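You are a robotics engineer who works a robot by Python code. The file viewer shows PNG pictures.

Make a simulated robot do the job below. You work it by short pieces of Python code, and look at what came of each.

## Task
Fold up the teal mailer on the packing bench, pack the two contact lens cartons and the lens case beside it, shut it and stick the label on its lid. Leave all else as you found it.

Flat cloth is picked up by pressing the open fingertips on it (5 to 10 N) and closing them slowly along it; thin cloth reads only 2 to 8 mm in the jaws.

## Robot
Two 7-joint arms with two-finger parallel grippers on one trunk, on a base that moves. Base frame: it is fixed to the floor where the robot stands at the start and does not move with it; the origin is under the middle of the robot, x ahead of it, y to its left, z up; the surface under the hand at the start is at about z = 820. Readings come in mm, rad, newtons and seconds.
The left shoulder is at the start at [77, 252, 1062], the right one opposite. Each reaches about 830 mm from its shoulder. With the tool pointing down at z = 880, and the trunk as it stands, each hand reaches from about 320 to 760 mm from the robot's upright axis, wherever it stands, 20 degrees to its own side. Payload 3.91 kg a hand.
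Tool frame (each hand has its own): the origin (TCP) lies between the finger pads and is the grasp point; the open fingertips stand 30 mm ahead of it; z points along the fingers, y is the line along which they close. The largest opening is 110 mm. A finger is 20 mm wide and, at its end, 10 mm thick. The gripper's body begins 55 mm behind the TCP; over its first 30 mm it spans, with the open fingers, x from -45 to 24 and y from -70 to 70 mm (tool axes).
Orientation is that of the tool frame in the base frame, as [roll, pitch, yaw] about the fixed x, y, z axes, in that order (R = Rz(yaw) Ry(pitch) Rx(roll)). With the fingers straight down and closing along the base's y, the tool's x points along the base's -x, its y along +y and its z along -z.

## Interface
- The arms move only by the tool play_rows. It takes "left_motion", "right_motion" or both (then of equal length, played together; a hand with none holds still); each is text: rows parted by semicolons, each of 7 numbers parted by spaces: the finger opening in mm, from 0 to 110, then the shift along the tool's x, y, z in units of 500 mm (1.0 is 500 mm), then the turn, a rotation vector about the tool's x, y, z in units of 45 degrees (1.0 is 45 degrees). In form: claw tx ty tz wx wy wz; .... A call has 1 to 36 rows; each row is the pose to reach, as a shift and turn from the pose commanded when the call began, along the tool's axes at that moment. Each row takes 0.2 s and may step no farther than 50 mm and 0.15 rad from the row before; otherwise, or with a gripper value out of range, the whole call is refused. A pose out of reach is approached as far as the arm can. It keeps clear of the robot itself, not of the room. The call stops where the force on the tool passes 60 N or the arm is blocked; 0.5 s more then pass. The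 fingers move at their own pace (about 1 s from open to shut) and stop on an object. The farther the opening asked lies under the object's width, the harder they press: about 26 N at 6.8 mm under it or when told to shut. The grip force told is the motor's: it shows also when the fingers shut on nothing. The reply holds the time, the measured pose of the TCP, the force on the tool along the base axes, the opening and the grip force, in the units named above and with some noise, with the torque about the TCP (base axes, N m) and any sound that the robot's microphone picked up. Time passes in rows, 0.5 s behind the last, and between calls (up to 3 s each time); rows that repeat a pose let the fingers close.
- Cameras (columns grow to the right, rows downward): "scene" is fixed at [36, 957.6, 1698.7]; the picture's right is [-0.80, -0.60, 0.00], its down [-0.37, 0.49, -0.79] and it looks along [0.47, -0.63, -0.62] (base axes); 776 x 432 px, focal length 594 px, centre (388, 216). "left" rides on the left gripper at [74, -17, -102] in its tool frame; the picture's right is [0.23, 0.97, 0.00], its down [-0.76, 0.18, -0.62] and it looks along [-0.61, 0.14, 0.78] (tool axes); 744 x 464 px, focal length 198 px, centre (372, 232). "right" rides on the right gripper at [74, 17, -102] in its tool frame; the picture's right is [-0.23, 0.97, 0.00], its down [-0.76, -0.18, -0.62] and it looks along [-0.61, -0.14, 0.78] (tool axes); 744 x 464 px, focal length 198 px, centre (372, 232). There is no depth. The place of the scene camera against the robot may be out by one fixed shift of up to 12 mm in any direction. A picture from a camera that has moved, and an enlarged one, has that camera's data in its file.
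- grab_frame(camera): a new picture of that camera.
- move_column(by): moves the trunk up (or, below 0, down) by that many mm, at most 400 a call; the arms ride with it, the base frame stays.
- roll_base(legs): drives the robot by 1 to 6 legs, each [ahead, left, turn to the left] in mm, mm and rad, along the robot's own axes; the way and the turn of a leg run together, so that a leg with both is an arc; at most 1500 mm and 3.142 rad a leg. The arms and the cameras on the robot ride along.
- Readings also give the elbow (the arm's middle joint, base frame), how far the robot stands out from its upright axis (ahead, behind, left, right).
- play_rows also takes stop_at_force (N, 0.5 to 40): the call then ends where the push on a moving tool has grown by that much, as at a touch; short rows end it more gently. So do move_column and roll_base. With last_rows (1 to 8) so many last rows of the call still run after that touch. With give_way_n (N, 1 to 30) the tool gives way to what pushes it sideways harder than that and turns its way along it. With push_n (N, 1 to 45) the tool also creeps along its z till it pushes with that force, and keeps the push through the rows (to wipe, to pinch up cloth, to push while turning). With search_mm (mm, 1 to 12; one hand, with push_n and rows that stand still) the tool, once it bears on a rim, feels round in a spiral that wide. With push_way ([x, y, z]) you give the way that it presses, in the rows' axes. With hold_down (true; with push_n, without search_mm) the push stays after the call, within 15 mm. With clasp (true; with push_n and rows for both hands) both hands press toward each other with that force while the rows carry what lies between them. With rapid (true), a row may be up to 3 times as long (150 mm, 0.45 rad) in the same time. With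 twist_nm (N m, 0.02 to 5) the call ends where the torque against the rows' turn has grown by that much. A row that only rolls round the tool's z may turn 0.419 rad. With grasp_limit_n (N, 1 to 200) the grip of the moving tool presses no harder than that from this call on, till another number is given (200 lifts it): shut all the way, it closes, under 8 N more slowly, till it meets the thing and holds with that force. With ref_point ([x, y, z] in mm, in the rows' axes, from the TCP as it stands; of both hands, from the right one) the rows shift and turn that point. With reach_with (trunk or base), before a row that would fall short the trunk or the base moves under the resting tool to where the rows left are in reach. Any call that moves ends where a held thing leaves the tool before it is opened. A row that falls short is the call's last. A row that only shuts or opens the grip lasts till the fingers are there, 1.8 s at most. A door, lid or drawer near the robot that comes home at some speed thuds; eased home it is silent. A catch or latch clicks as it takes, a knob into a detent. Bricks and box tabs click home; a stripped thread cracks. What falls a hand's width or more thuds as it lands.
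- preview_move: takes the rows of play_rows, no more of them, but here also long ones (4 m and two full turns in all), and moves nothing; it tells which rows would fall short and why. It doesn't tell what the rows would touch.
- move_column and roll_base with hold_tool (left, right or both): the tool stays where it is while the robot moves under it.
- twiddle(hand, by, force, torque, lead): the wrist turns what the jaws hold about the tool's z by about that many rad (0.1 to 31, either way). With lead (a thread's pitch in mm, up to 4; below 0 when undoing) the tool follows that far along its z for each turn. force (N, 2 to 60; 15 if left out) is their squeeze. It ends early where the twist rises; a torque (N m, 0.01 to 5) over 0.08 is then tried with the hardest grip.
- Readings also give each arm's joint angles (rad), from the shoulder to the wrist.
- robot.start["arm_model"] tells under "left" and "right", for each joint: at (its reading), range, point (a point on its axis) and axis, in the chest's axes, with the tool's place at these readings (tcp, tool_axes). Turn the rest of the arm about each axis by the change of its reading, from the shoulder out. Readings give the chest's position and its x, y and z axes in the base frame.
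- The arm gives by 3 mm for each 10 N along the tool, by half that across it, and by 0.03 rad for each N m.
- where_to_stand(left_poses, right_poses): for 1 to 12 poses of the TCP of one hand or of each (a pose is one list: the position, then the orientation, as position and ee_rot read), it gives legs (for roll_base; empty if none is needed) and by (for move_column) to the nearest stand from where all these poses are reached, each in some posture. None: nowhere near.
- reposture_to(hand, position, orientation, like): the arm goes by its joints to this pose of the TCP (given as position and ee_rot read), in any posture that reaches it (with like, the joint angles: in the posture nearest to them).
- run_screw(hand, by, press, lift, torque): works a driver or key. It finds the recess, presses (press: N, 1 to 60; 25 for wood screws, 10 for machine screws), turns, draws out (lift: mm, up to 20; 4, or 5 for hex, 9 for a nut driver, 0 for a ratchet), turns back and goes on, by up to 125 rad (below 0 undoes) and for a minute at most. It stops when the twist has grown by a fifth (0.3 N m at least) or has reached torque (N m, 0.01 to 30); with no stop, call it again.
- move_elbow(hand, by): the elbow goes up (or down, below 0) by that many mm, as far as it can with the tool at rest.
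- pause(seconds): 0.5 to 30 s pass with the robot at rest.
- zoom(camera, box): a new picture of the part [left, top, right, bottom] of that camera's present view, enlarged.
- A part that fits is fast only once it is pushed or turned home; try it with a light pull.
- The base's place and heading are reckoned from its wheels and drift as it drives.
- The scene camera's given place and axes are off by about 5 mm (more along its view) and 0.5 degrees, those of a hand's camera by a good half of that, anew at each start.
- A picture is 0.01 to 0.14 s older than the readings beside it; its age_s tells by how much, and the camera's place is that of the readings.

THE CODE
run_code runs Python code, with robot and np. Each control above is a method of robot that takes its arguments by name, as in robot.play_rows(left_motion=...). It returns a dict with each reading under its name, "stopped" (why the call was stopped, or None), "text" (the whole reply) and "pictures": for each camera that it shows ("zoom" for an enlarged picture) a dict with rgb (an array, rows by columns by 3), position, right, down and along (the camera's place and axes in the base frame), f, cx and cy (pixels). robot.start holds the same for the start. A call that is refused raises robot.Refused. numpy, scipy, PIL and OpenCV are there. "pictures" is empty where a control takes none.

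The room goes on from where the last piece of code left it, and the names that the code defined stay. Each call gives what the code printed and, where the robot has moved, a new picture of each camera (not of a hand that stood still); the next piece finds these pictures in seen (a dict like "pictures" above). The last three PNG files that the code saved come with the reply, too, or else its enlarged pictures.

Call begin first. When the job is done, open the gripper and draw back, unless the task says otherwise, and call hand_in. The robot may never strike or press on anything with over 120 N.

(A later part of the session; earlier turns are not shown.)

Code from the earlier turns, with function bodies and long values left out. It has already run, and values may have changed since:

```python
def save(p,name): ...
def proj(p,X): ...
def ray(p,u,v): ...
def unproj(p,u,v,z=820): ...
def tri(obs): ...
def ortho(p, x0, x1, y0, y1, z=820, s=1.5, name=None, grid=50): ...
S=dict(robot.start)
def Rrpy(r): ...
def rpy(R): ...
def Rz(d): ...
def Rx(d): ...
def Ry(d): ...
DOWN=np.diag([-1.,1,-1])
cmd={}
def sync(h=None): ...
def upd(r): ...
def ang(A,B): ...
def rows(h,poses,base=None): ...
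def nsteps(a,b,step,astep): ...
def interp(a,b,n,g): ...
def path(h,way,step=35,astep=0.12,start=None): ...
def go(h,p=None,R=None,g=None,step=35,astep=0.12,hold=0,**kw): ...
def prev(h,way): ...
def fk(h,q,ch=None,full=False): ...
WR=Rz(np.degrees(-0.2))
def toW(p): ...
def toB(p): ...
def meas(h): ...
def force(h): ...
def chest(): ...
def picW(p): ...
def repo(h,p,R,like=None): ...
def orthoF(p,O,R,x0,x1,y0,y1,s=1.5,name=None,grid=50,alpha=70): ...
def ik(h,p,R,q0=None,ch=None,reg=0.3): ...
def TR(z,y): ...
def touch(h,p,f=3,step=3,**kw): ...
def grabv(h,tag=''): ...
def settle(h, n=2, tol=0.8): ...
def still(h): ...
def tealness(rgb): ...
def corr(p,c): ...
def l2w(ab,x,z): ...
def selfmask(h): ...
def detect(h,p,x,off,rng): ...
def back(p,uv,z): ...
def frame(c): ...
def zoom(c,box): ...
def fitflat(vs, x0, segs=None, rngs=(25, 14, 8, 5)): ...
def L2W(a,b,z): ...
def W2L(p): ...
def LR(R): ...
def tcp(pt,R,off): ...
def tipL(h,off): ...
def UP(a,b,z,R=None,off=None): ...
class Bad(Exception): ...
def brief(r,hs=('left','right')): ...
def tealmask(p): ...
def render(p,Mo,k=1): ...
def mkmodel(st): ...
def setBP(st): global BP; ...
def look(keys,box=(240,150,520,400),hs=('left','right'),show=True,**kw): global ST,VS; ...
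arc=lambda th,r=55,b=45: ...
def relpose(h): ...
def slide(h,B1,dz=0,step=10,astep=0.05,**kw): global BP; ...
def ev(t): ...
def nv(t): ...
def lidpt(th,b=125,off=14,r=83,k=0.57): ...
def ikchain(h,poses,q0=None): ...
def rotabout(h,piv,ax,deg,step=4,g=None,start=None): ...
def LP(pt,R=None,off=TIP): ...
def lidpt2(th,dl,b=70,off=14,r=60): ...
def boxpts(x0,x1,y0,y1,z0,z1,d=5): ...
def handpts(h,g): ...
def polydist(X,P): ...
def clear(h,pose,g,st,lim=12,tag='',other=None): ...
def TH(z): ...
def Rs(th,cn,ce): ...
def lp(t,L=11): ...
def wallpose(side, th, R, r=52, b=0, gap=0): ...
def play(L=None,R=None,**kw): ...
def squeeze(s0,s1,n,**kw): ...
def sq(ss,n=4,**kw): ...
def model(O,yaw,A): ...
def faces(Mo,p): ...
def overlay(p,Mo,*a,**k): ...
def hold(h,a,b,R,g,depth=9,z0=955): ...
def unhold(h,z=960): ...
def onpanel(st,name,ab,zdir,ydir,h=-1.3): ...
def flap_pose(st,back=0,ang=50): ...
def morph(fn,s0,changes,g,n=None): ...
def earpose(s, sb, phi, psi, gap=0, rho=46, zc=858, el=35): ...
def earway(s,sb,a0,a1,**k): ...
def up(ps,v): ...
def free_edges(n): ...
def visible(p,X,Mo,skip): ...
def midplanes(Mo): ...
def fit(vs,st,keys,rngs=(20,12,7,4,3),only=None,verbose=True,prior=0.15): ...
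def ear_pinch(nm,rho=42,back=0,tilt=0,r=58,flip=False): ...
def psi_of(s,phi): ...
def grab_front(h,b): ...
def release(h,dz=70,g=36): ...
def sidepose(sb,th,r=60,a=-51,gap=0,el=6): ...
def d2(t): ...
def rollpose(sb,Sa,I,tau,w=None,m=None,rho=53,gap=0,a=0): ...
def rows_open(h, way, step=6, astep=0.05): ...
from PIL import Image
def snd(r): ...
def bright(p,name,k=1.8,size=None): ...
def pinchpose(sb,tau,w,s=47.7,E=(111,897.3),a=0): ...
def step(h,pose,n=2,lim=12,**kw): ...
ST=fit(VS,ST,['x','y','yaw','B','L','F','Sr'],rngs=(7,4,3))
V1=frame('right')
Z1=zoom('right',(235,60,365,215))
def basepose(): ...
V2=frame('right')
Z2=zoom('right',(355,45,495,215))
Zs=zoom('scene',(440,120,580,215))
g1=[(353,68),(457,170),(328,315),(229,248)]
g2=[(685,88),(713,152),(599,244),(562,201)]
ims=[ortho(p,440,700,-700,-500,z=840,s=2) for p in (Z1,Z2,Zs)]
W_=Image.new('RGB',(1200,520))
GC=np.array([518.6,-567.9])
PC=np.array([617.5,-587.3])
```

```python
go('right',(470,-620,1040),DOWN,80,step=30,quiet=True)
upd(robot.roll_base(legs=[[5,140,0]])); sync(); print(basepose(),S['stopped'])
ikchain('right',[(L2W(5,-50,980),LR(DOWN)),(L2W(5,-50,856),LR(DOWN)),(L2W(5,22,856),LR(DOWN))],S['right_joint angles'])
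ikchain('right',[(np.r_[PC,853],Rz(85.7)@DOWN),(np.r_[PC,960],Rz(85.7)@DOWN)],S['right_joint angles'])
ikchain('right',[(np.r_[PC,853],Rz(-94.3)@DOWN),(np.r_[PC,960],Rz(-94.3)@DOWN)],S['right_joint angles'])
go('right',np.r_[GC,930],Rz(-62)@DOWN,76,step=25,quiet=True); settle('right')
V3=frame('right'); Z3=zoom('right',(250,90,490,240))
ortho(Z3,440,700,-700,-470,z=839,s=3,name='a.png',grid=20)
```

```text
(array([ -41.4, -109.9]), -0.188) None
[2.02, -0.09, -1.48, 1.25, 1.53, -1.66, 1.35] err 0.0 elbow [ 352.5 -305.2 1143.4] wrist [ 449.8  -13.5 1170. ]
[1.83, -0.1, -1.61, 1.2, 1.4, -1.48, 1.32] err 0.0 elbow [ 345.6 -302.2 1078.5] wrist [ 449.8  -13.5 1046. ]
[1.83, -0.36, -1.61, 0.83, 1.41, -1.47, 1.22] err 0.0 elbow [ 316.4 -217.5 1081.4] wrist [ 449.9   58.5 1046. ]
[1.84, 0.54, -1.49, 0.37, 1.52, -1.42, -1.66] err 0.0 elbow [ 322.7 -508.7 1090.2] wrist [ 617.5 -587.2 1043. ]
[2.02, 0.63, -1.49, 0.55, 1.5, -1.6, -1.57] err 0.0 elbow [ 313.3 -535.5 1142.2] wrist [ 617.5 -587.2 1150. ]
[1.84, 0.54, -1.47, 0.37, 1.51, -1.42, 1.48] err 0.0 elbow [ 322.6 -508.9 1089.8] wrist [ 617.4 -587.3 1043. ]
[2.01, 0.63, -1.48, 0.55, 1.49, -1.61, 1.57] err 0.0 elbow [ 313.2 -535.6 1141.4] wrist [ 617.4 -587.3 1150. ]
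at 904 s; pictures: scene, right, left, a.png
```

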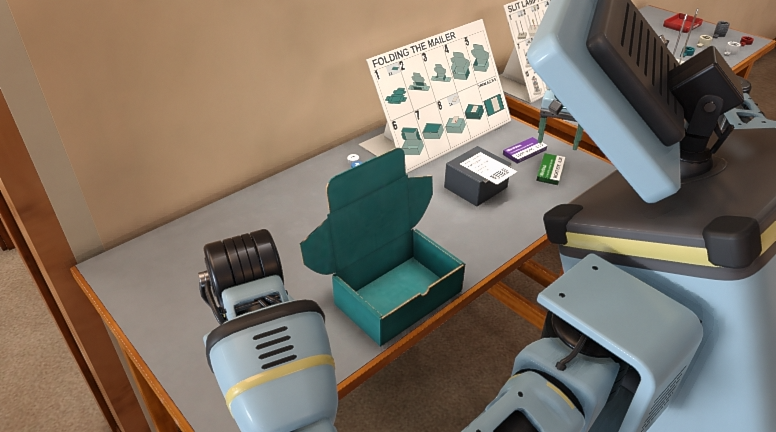

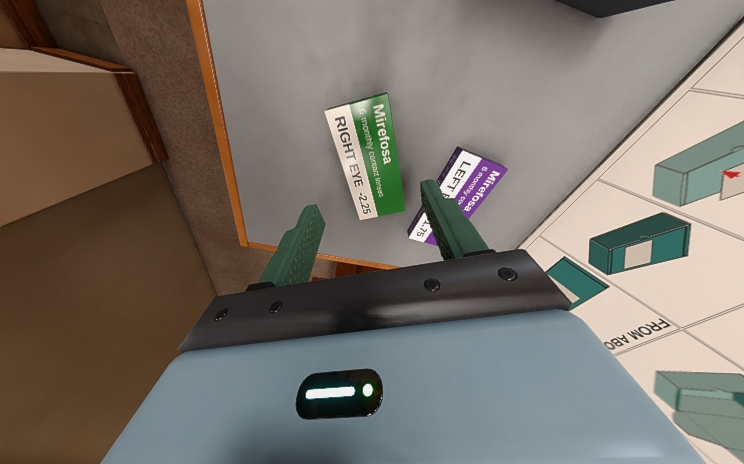

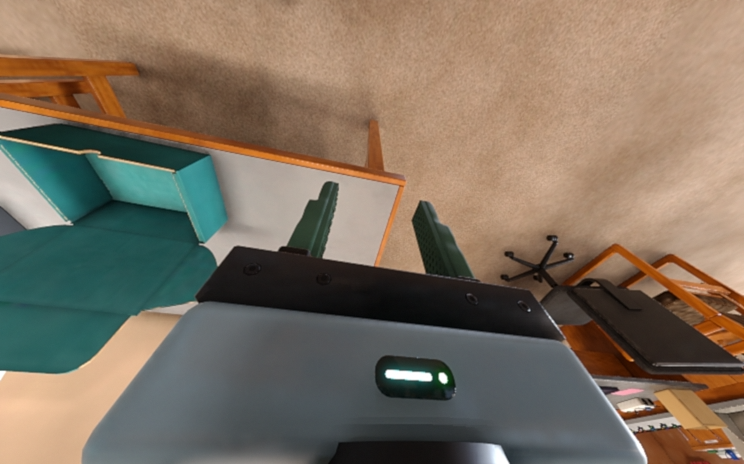

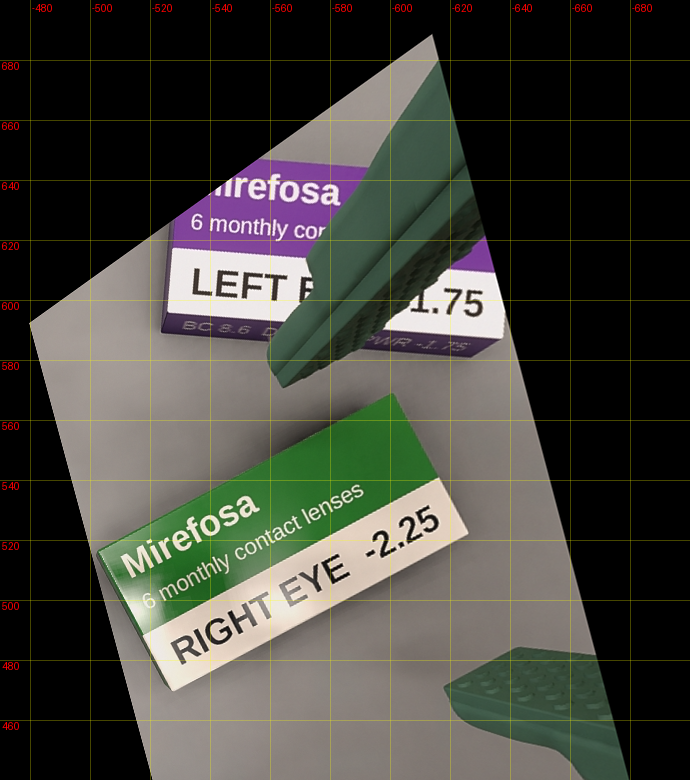

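```python
GC=np.array([519.2,-564.4]); PC=np.array([617.9,-583.8])
Rg=Rz(-61.7)@DOWN
go('right',np.r_[GC,880],Rg,72,step=15,quiet=True); settle('right')
r=go('right',np.r_[GC,854],step=6,stop_at_force=5); print(r['stopped'])
r=go('right',g=0,hold=3,grasp_limit_n=12)
print(S['right_opening'],S['right_finger_force'])
go('right',np.r_[GC,880],step=8,quiet=True); go('right',np.r_[GC,990],step=20)
```

```text
t=907 stop=None
  right p=[ 520.1 -565.1  852.5] F=[-0.7  0.3 -0.5] open=71.6 gf=0.1 dp=[ 0.9 -0.7 -1.5] da=0.2
None
t=909 stop=None
  right p=[ 520.1 -565.   852.7] F=[-0.7 -0.   0.8] open=53.8 gf=11.8 dp=[ 0.9 -0.6 -1.3] da=0.2
53.8 11.8
t=912 stop=None
  right p=[ 519.  -562.5  989.8] F=[ 0.4  0.2 -1.2] open=53.8 gf=12.5 dp=[-0.2  1.9 -0.2] da=0.2
at 912 s; pictures: scene, right
```

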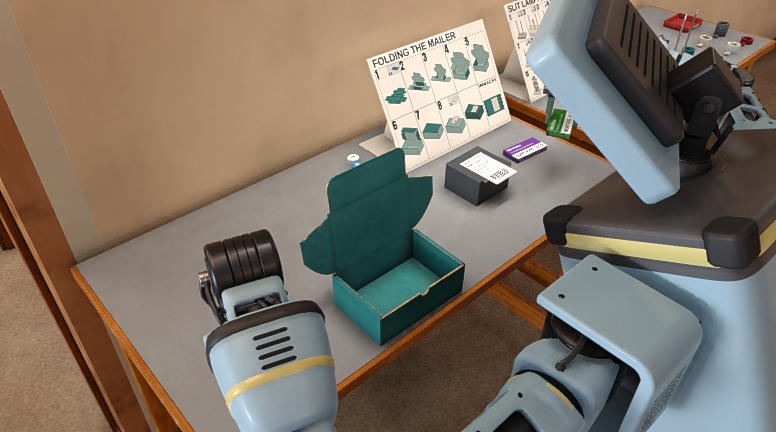

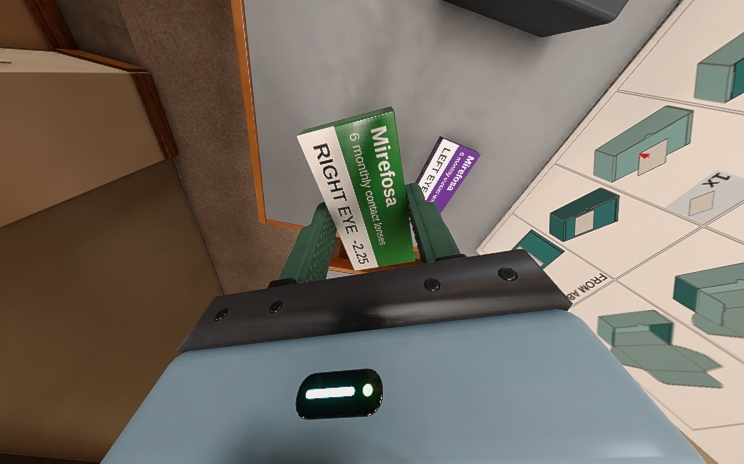

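```python
go('right',(450,-420,1010),Rz(-30)@DOWN,step=30,quiet=True)
go('right',(435,-150,1000),DOWN,step=30,quiet=True)
go('right',L2W(0,20,985),LR(DOWN),step=25,quiet=True); settle('right')
look(['x','y','yaw'],box=None,hs=('left','right'),rngs=(10,7,4,3))
```

```text
PREVIEW: right hand would fall short: row 9 (row 9: the arm would meet the robot's body; short by 15.0 mm and 0.0 rad; no clear posture reaches the last pose from here; it does with the base 100.0 mm ahead and 0.0 to the left; it does with the tool turned by [0.262, -0.052, 0.0] rad about the base axes; with reach_with the robot looks for a place from which the rows are in reach)
Traceback (most recent call last):
  File "code113", line 3, in <module>
    go('right',L2W(0,20,985),LR(DOWN),step=25,quiet=True); settle('right')
    ~~^^^^^^^^^^^^^^^^^^^^^^^^^^^^^^^^^^^^^^^^^^^^^^^^^^^
  File "code4", line 61, in go
    return play(**{h[0].upper():P},**kw)
  File "code45", line 5, in play
    r=_play1(L=L,R=R,**kw)
  File "code24", line 10, in play
    if 'every row is in reach' not in t: print('PREVIEW:',t); raise Bad('preview')
                                                              ^^^^^^^^^^^^^^^^^^^^
Bad: preview
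at 916 s; pictures: scene, right
```

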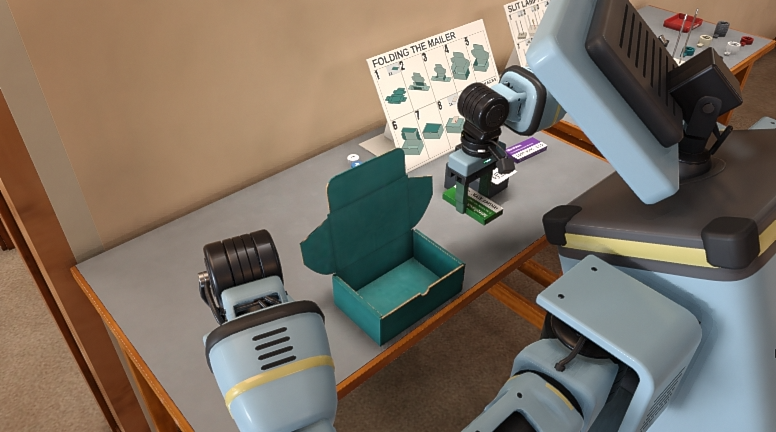

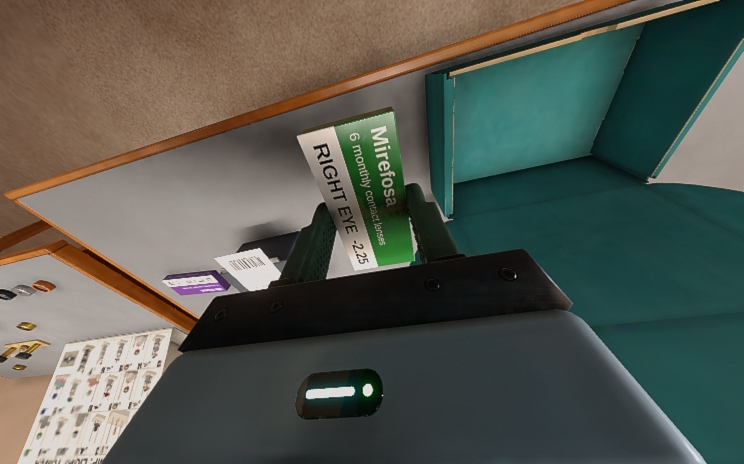

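```python
upd(robot.roll_base(legs=[[0,95,0]])); sync(); print(basepose(),S['stopped'],S['right_opening'])
look(['x','y','yaw'],box=None,hs=('left','right'),rngs=(10,7,4,3),show=False)
go('right',L2W(2,50,975),LR(DOWN),step=25,quiet=True); settle('right')
look(['x','y','yaw'],box=None,hs=('left','right'),rngs=(7,4,3),show=False)
overlay(VS[1][1],mkmodel(ST),'a.png',k=1.5)
p,R=meas('right'); zc=p[2]-32.7+19
ortho(VS[1][1],p[0]-80,p[0]+80,p[1]-60,p[1]+60,z=zc,s=4,name='b.png',grid=10); print(p,zc)
```

```text
(array([-41.1, -16.1]), -0.178) None 53.8
x=445.8(0.1) y=36.3(0.2) yaw=-0.1(0.1) n=219 ridge=28 med=0.58
x=448.7(0.1) y=36.3(0.2) yaw=0.3(0.1) n=271 ridge=2 med=0.77
[449.6  85.2 973.9] 960.1999999999998
at 922 s; pictures: scene, right, left, a.png, b.png
```

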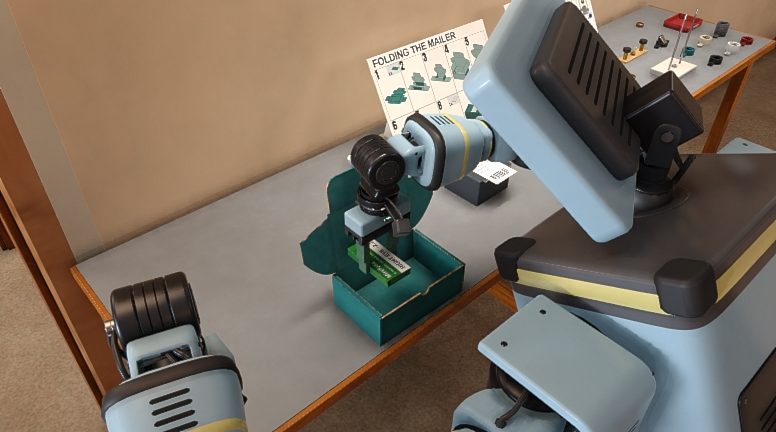

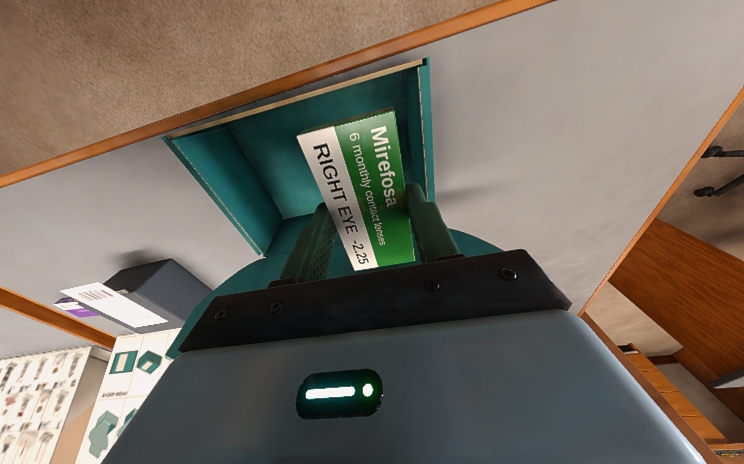

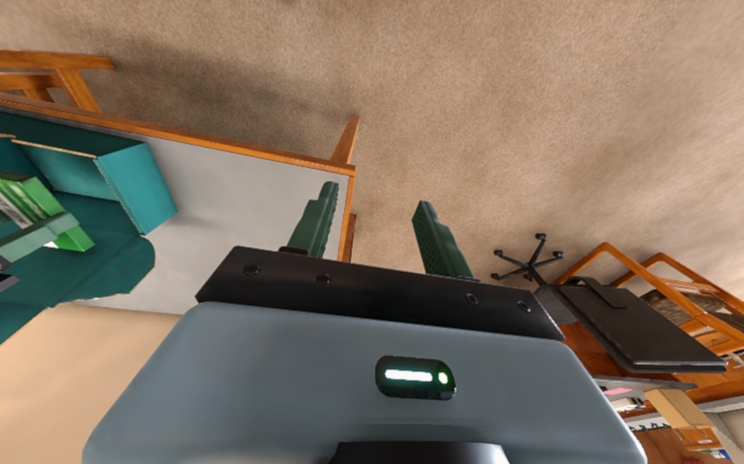

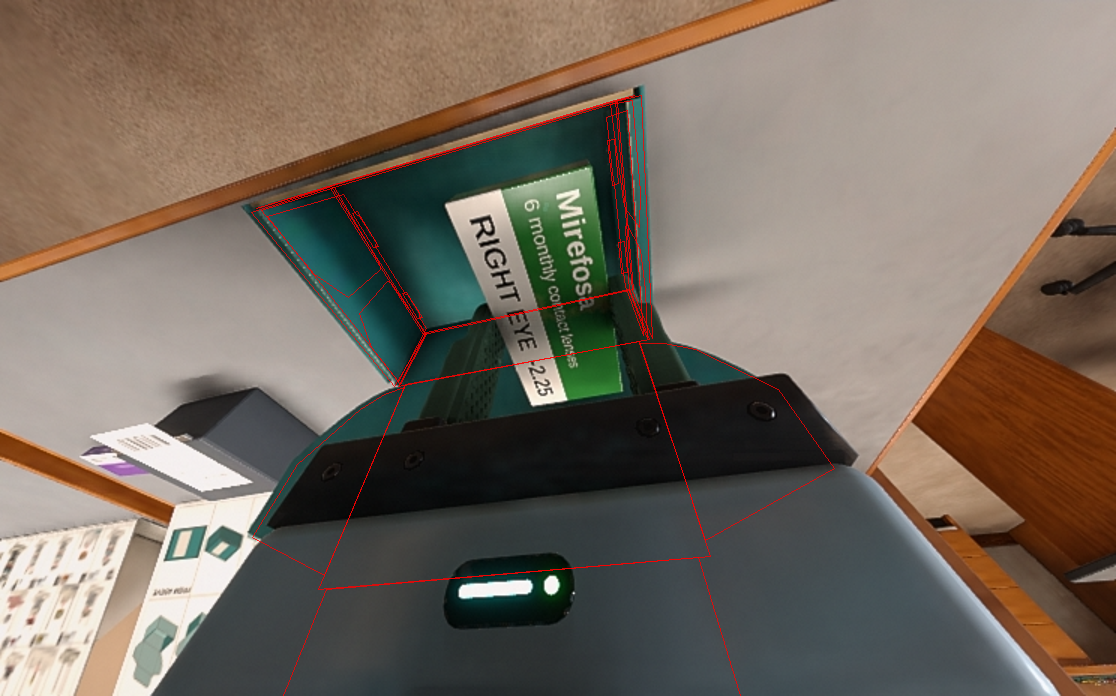

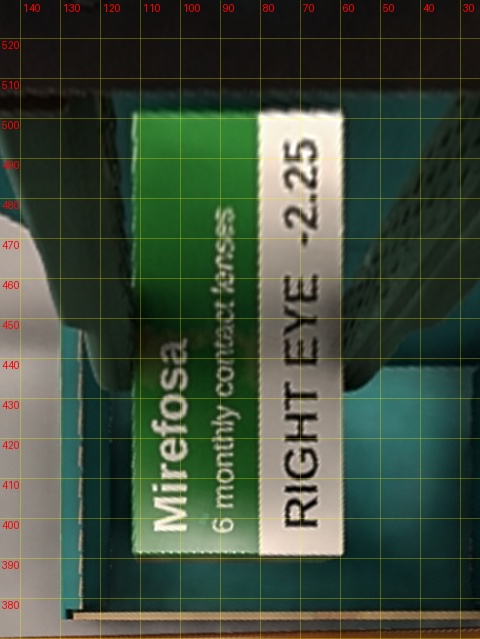

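```python
ST.update(x=445.8,y=36.3,yaw=-0.1); setBP(ST)
go('right',L2W(5,49,945),LR(DOWN),step=15,quiet=True); settle('right')
r=go('right',L2W(5,49,852),step=6,stop_at_force=4); print(r['stopped'],W2L(meas('right')[0]))
```

```text
t=928 stop=TOUCH stopped in row 16 (right hand): 
  right p=[452.3  84.2 856.6] F=[0.1 0.5 0.2] open=53.8 gf=11.9 dp=[ 1.4 -1.1 -0.1] da=0.3
stopped in row 16 (right hand): the force on the tool changed by as much as was asked; the commanded pose now lies on the row's line, as far along as the tool got [  6.4  47.9 856.6]
at 928 s; pictures: scene, right
```

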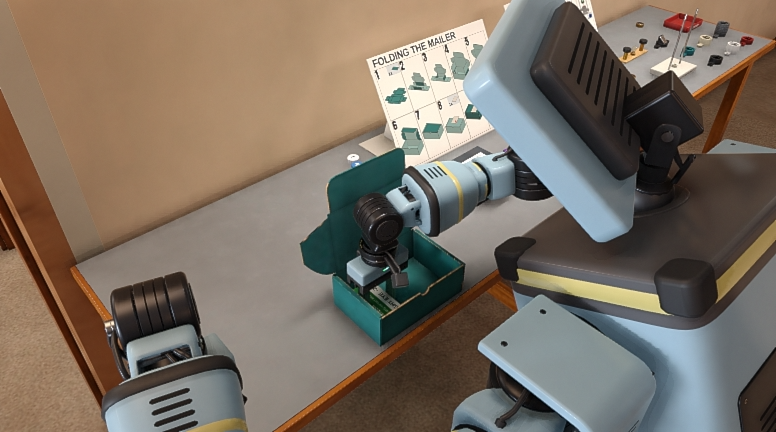

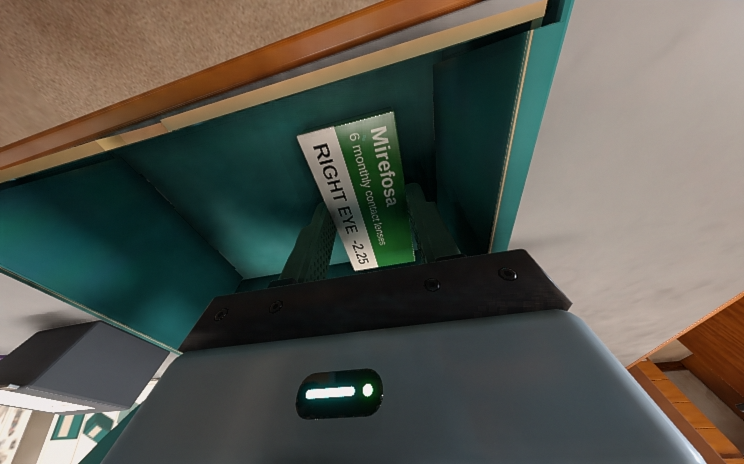

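```python
go('right',cmd['right'][0]+[0,0,-0.7],g=62,hold=3,quiet=True)
p=cmd['right'][0].copy(); go('right',p+[0,0,30],step=8,quiet=True); go('right',p+[-8,0,130],step=20,quiet=True)
Vg=frame('right'); bright(Vg,'a.png',1.3,(1116,696))
go('right',(430,-200,1010),DOWN,76,step=30,quiet=True)
upd(robot.roll_base(legs=[[0,-110,0]])); sync(); print(basepose(),S['stopped'])
Rp=Rz(-94.3)@DOWN
go('right',(520,-520,1010),Rz(-60)@DOWN,step=30,quiet=True)
go('right',np.r_[PC,960],Rp,step=25,quiet=True); go('right',np.r_[PC,925],Rp,step=25,quiet=True); settle('right')
V3=frame('right'); Z3=zoom('right',(250,90,490,240))
ortho(Z3,550,700,-680,-490,z=838,s=4,name='b.png',grid=20)
```

```text
(array([ -41.5, -127.2]), -0.189) None
at 942 s; pictures: scene, right, left, a.png, b.png
```

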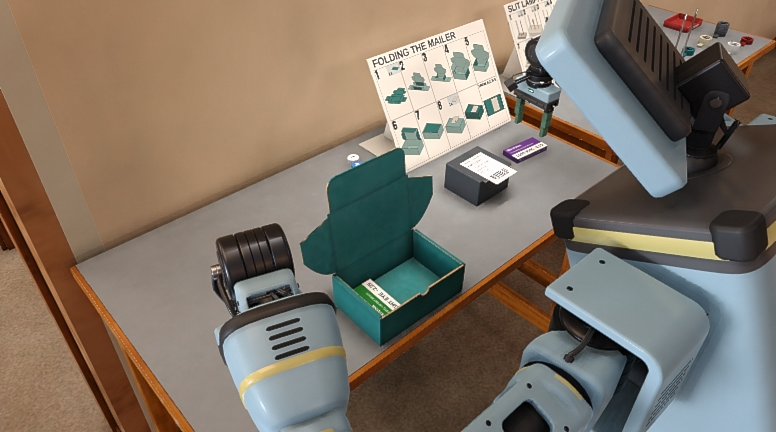

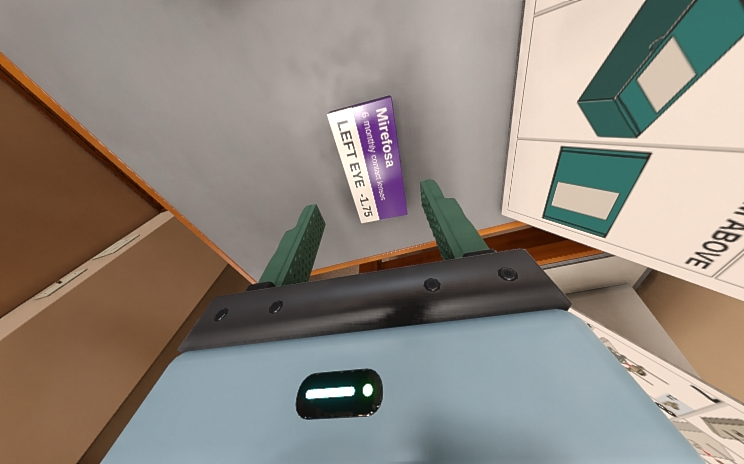

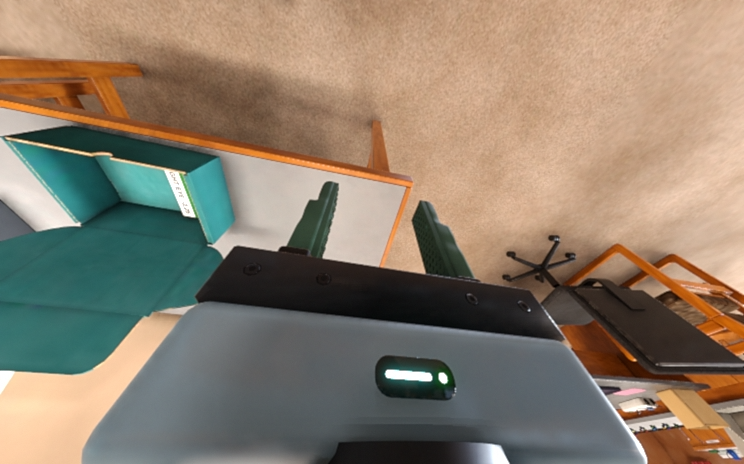

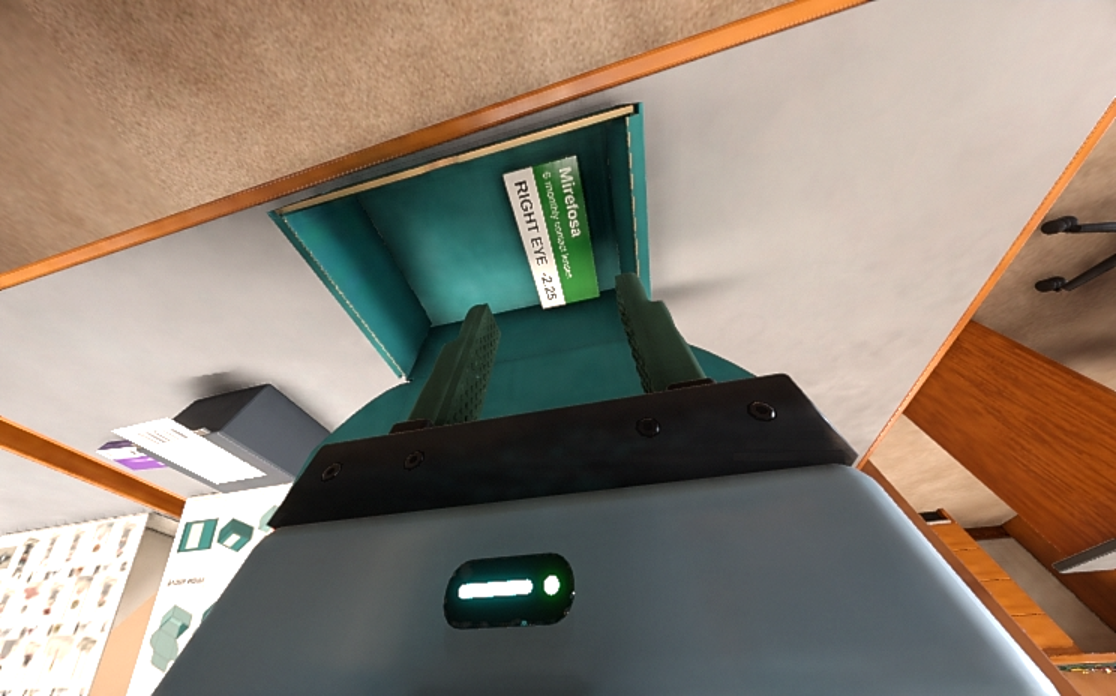

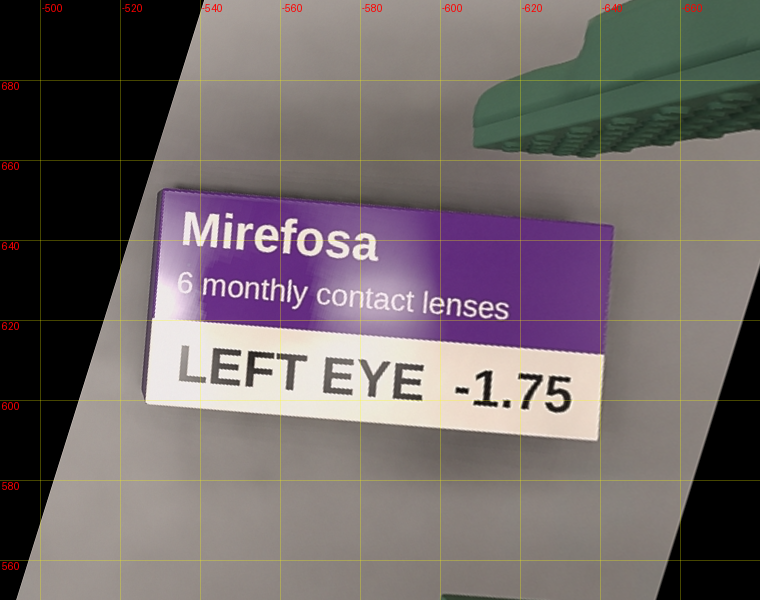

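```python
PC=np.array([621.0,-585.0]); Rp=Rz(-94.7)@DOWN
go('right',np.r_[PC,880],Rp,72,step=15,quiet=True); settle('right')
r=go('right',np.r_[PC,854.5],step=6,stop_at_force=5); print(r['stopped'])
r=go('right',g=0,hold=3,grasp_limit_n=12)
assert 50<S['right_opening']<57
go('right',np.r_[PC,880],step=8,quiet=True); go('right',np.r_[PC+[-20,0],990],step=20)
go('right',(470,-480,1010),Rz(-45)@DOWN,step=30,quiet=True)
go('right',(435,-200,1000),DOWN,step=30,quiet=True)
upd(robot.roll_base(legs=[[0,60,0]])); sync(); print(basepose(),S['stopped'],S['right_opening'])
look(['x','y','yaw'],box=None,hs=('left','right'),rngs=(10,7,4,3),show=False)
go('right',L2W(2,-24,975),LR(DOWN),step=25,quiet=True); settle('right')
p,R=meas('right'); V=frame('right'); overlay(V,mkmodel(ST),'a.png',k=1.5)
ortho(V,p[0]-80,p[0]+80,p[1]-60,p[1]+60,z=p[2]-32.7+18,s=4,name='b.png',grid=10); print(p)
ortho(VS[1][1],360,530,-80,150,z=840.6,s=4,name='c.png',grid=10)
```

```text
t=945 stop=None
  right p=[ 620.3 -586.6  855.3] F=[-0.2 -0.5  0.5] open=71.7 gf=0.1 dp=[-0.7 -1.6  0.8] da=0.3
None
t=947 stop=None
  right p=[ 620.4 -586.4  855.5] F=[-0.9  0.1  0.1] open=53.7 gf=12.2 dp=[-0.6 -1.4  1. ] da=0.2
t=950 stop=None
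  right p=[ 601.  -587.   991.5] F=[-0.6 -0.   0.3] open=53.7 gf=11.8 dp=[-0.  -2.   1.5] da=0.3
(array([-41. , -70.4]), -0.183) None 53.7
x=444.9(0.1) y=36.1(0.2) yaw=0.1(0.1) n=258 ridge=12 med=0.68
[448.1  12.8 976.2]
at 960 s; pictures: scene, right, left, a.png, b.png, c.png
```

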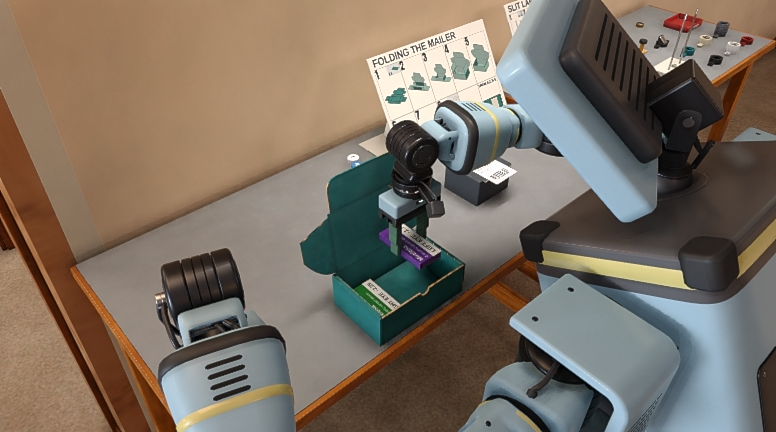

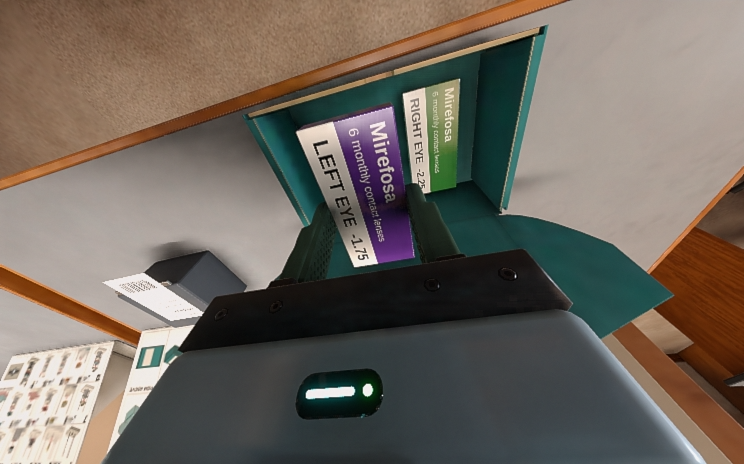

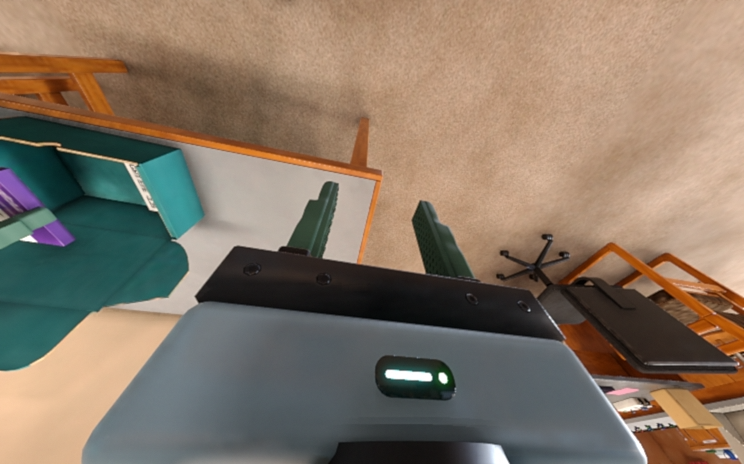

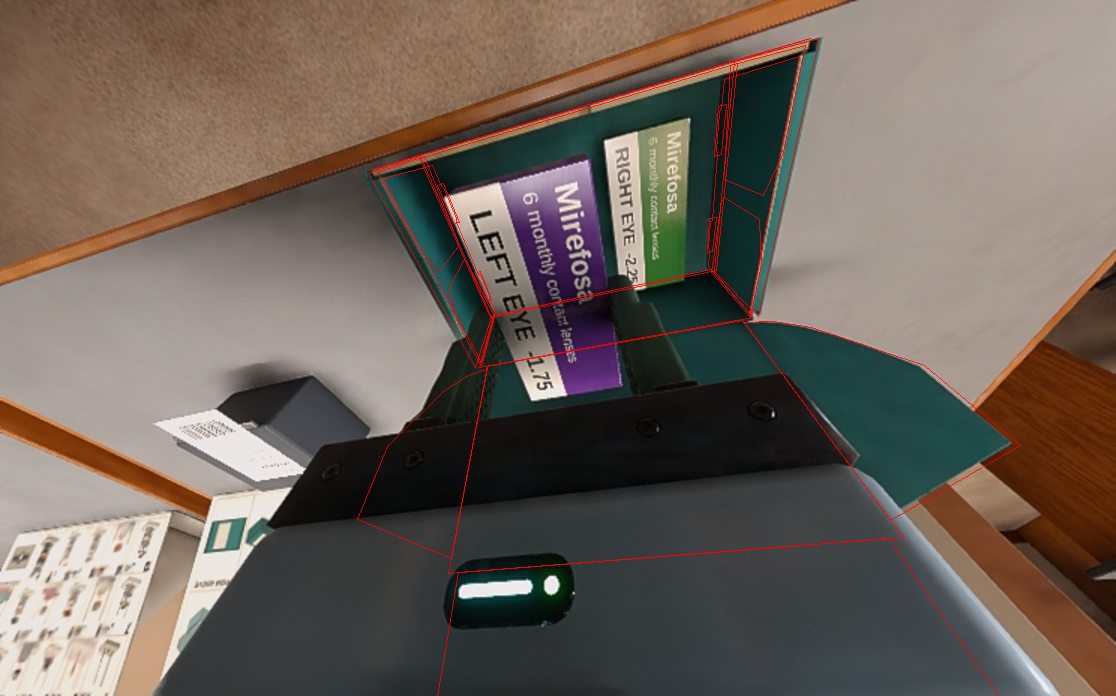

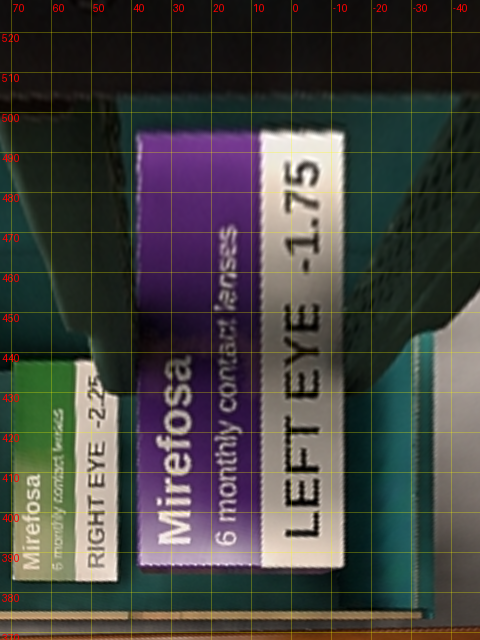

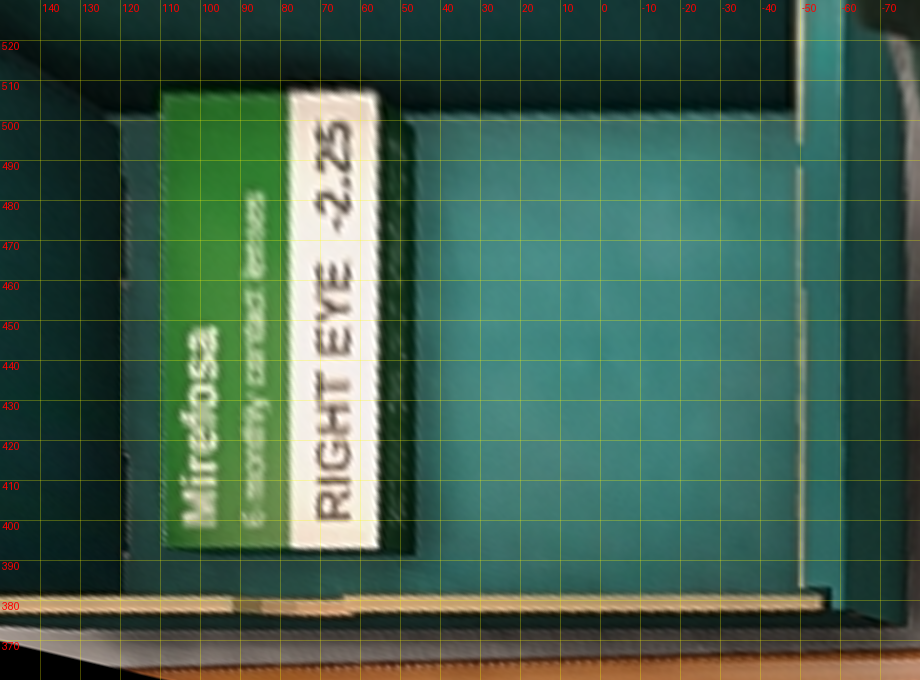

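```python
go('right',L2W(7,-25,945),LR(DOWN),step=15,quiet=True); settle('right')
r=go('right',L2W(7,-25,854),step=6,stop_at_force=4); pl=W2L(meas('right')[0]); print(r['stopped'],pl)
assert pl[2]<861
go('right',cmd['right'][0]+[0,0,-0.5],g=61,hold=3,quiet=True)
p=cmd['right'][0].copy(); go('right',p+[0,0,30],step=8,quiet=True); go('right',p+[-10,0,130],step=20,quiet=True); settle('right')
Vg=frame('right'); ortho(Vg,360,530,-80,150,z=840.6,s=4,name='a.png',grid=10)
```

```text
t=966 stop=TOUCH stopped in row 16 (right hand): 
  right p=[450.8  13.  859.7] F=[-0.4  0.   1. ] open=53.9 gf=11.8 dp=[-1.1  2.   0. ] da=0.2
stopped in row 16 (right hand): the force on the tool changed by as much as was asked; the commanded pose now lies on the row's line, as far along as the tool got [  5.9 -23.  859.7]
at 971 s; pictures: scene, right, a.png
```

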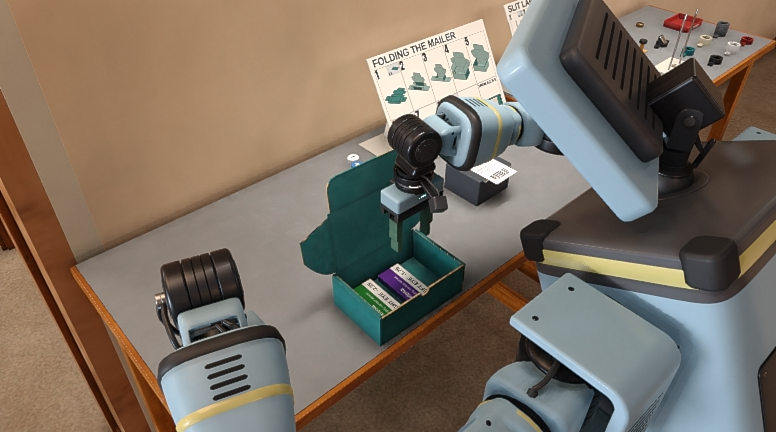

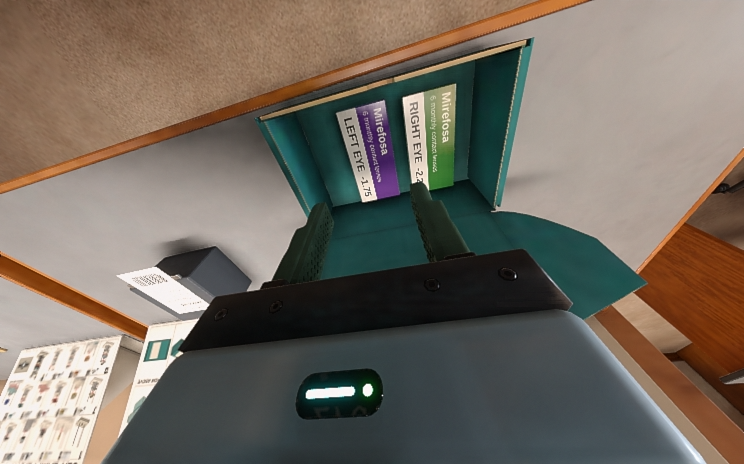

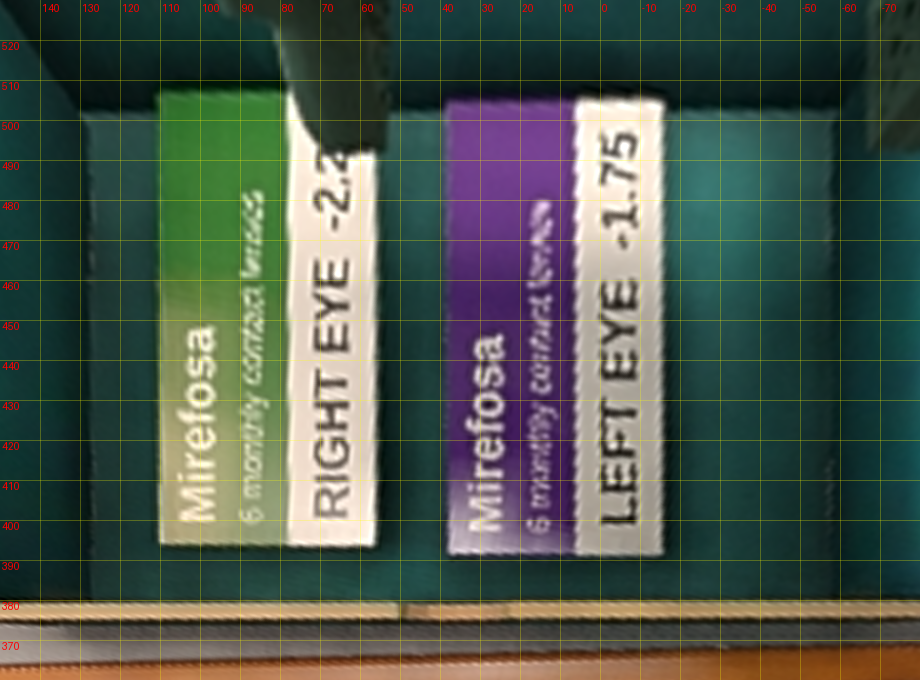

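```python
go('right',L2W(3,-72,950),LR(DOWN),g=0,step=15,hold=2,quiet=True); settle('right')
r=go('right',L2W(3,-72,858),step=8,stop_at_force=4,quiet=True); print(r['stopped'],W2L(meas('right')[0]))
assert not r['stopped']
r=go('right',L2W(3,-48.5,858),step=4,stop_at_force=3); print(r['stopped'],W2L(meas('right')[0]))
go('right',L2W(3,-56,860),step=5,quiet=True); go('right',L2W(-5,-58,990),step=20,quiet=True); go('right',g=70,quiet=True,hold=2); settle('right')
Vg=frame('right'); ortho(Vg,360,530,-80,150,z=840.6,s=4,name='a.png',grid=10)
go('right',(430,-260,1030),DOWN,step=30,quiet=True)
go('right',(560,-230,1030),Ry(-40)@DOWN,step=30,quiet=True); settle('right')
Vc=frame('right'); bright(Vc,'b.png',1.1,(1116,696))
Zsc=zoom('scene',(310,125,430,195)); bright(Zsc,'c.png',1)
```

```text
None [  2.7 -71.  857.7]
t=980 stop=None
  right p=[447.2 -12.9 858.8] F=[0.6 0.  0.1] open=0.3 gf=0.1 dp=[-0.8 -0.5  0.8] da=0.1
None [  2.2 -49.  858.8]
at 990 s; pictures: scene, right, a.png, b.png, c.png
```

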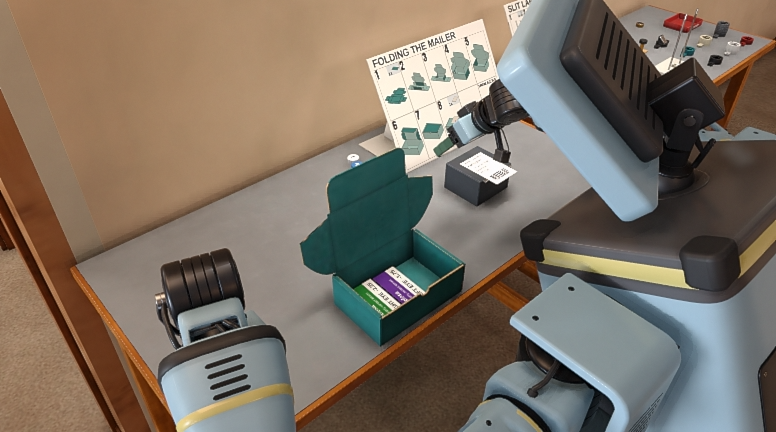

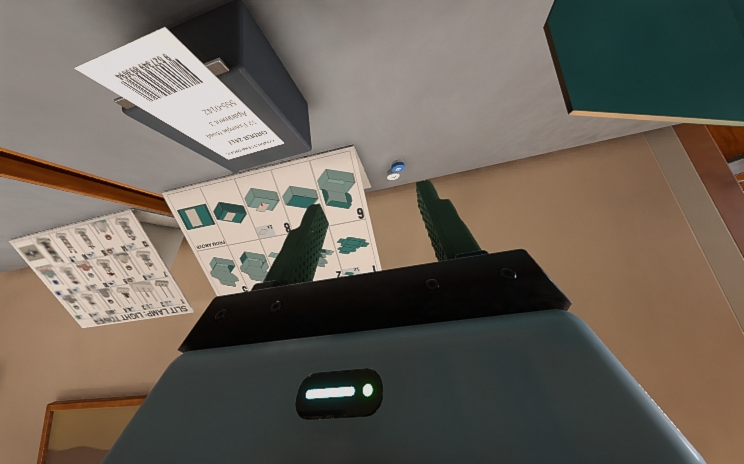

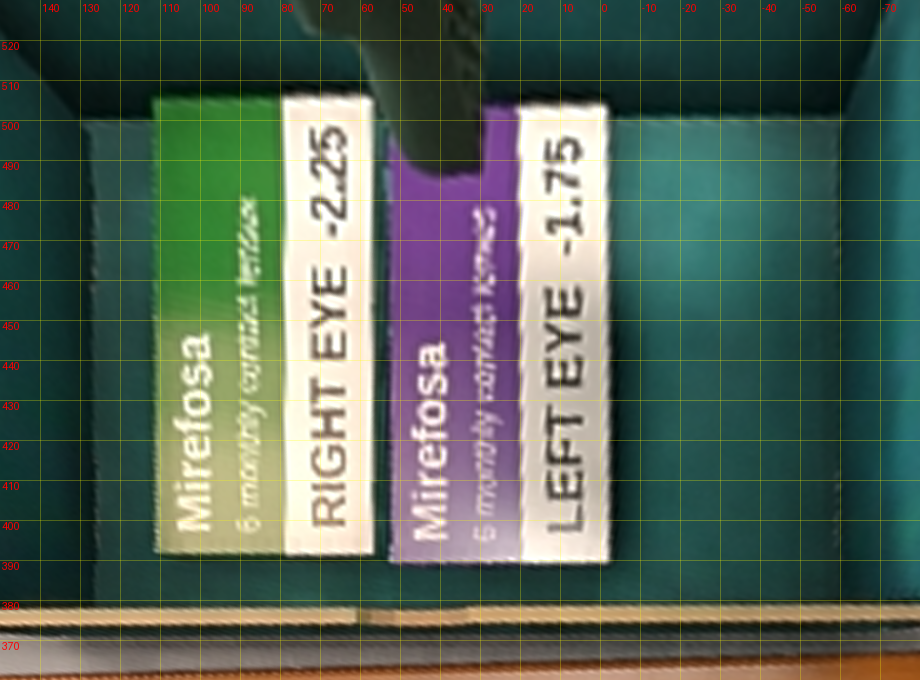

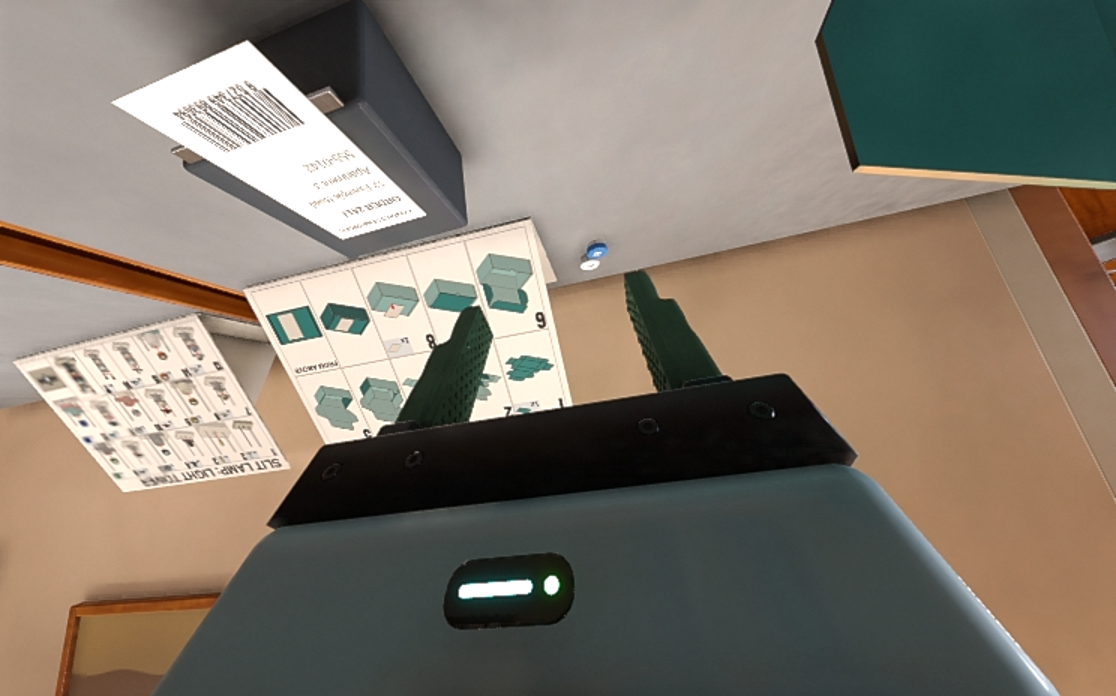

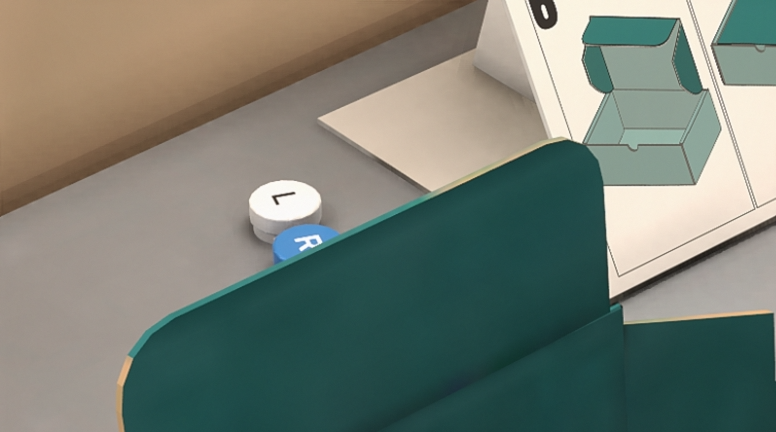

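```python
Zc=zoom('right',(340,135,440,200)); bright(Zc,'a.png',1.2)
print('L',tri([(Zsc,285,198),(Vc,590/1.5,265/1.5)]),'R',tri([(Zsc,306,241),(Vc,597/1.5,252/1.5)]))
print('card foot back-left',unproj(Zsc,318,121,822),'card front-left',unproj(Vc,529/1.5,217/1.5,822),unproj(Vc,555/1.5,281/1.5,822))
# label corners: Vc vs V1 vs scene zoom
for n,obs in dict(FL=[(Vc,249/1.5,41/1.5),(V1,710/1.5,141/1.5),(Zs,332,293),(V2,1082/1.5,77/1.5)],FR=[(Vc,112/1.5,102/1.5),(V1,605/1.5,169/1.5),(Zs,420,233),(V2,925/1.5,120/1.5)],BR=[(Vc,343/1.5,240/1.5),(V1,619/1.5,281/1.5),(Zs,254,147),(V2,851/1.5,281/1.5)],BL=[(Vc,426/1.5,215/1.5),(V2,960/1.5,273/1.5)]).items(): print(n,tri(obs))
def wts(h,poses):
    r=robot.where_to_stand(**{h+'_poses':[[float(x) for x in list(toB(p))+list(rpy(WR@R))] for p,R in poses]}); print(r['text'])
for t in (0,20,35,45):
    wts('right',[(np.array([890,-208,853]),Ry(-t)@DOWN),(np.array([880,-208,930]),Ry(-t)@DOWN)])
print(S['stands out'],basepose(),toW(S['chest position']))
```

```text
L (array([ 882.3, -201.3,  838. ]), [1.5842023257668154, 1.5842023257668962]) R (array([ 852.4, -188.6,  835.7]), [2.546383601500855, 2.5463836015009145])
card foot back-left [ 943.3 -268.5  822. ] card front-left [ 752.5 -265.2  822. ] [ 944.7 -267.3  822. ]
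FL (array([ 509.7, -327.4,  893.7]), [1.3237966765000364, 1.9821774783620554, 2.1967441387251236, 1.826122066462785])
FR (array([ 512.2, -403.6,  893.4]), [1.189074390773985, 2.2806723147708015, 2.0831413654954107, 1.7561891445375084])
BR (array([ 626.2, -399.8,  894.3]), [1.9537780895588959, 1.4721068090562375, 1.8410004719823587, 1.5194803565559671])
BL (array([ 629.4, -323.1,  897. ]), [5.347770857813213, 5.347770857813166])
legs: [[300.0, 75.0, 0.0], [0.0, 0.0, 0.262]]
by: 0.0
legs: [[300.0, 75.0, 0.0]]
by: 0.0
legs: [[300.0, 0.0, 0.0]]
by: 0.0
legs: [[225.0, 0.0, 0.0]]
by: -100.0
[626.0, 289.0, 648.0, 508.0] (array([-41. , -70.1]), -0.183) [   2.9  -67.6 1150.9]
at 990 s; pictures: scene, a.png
```

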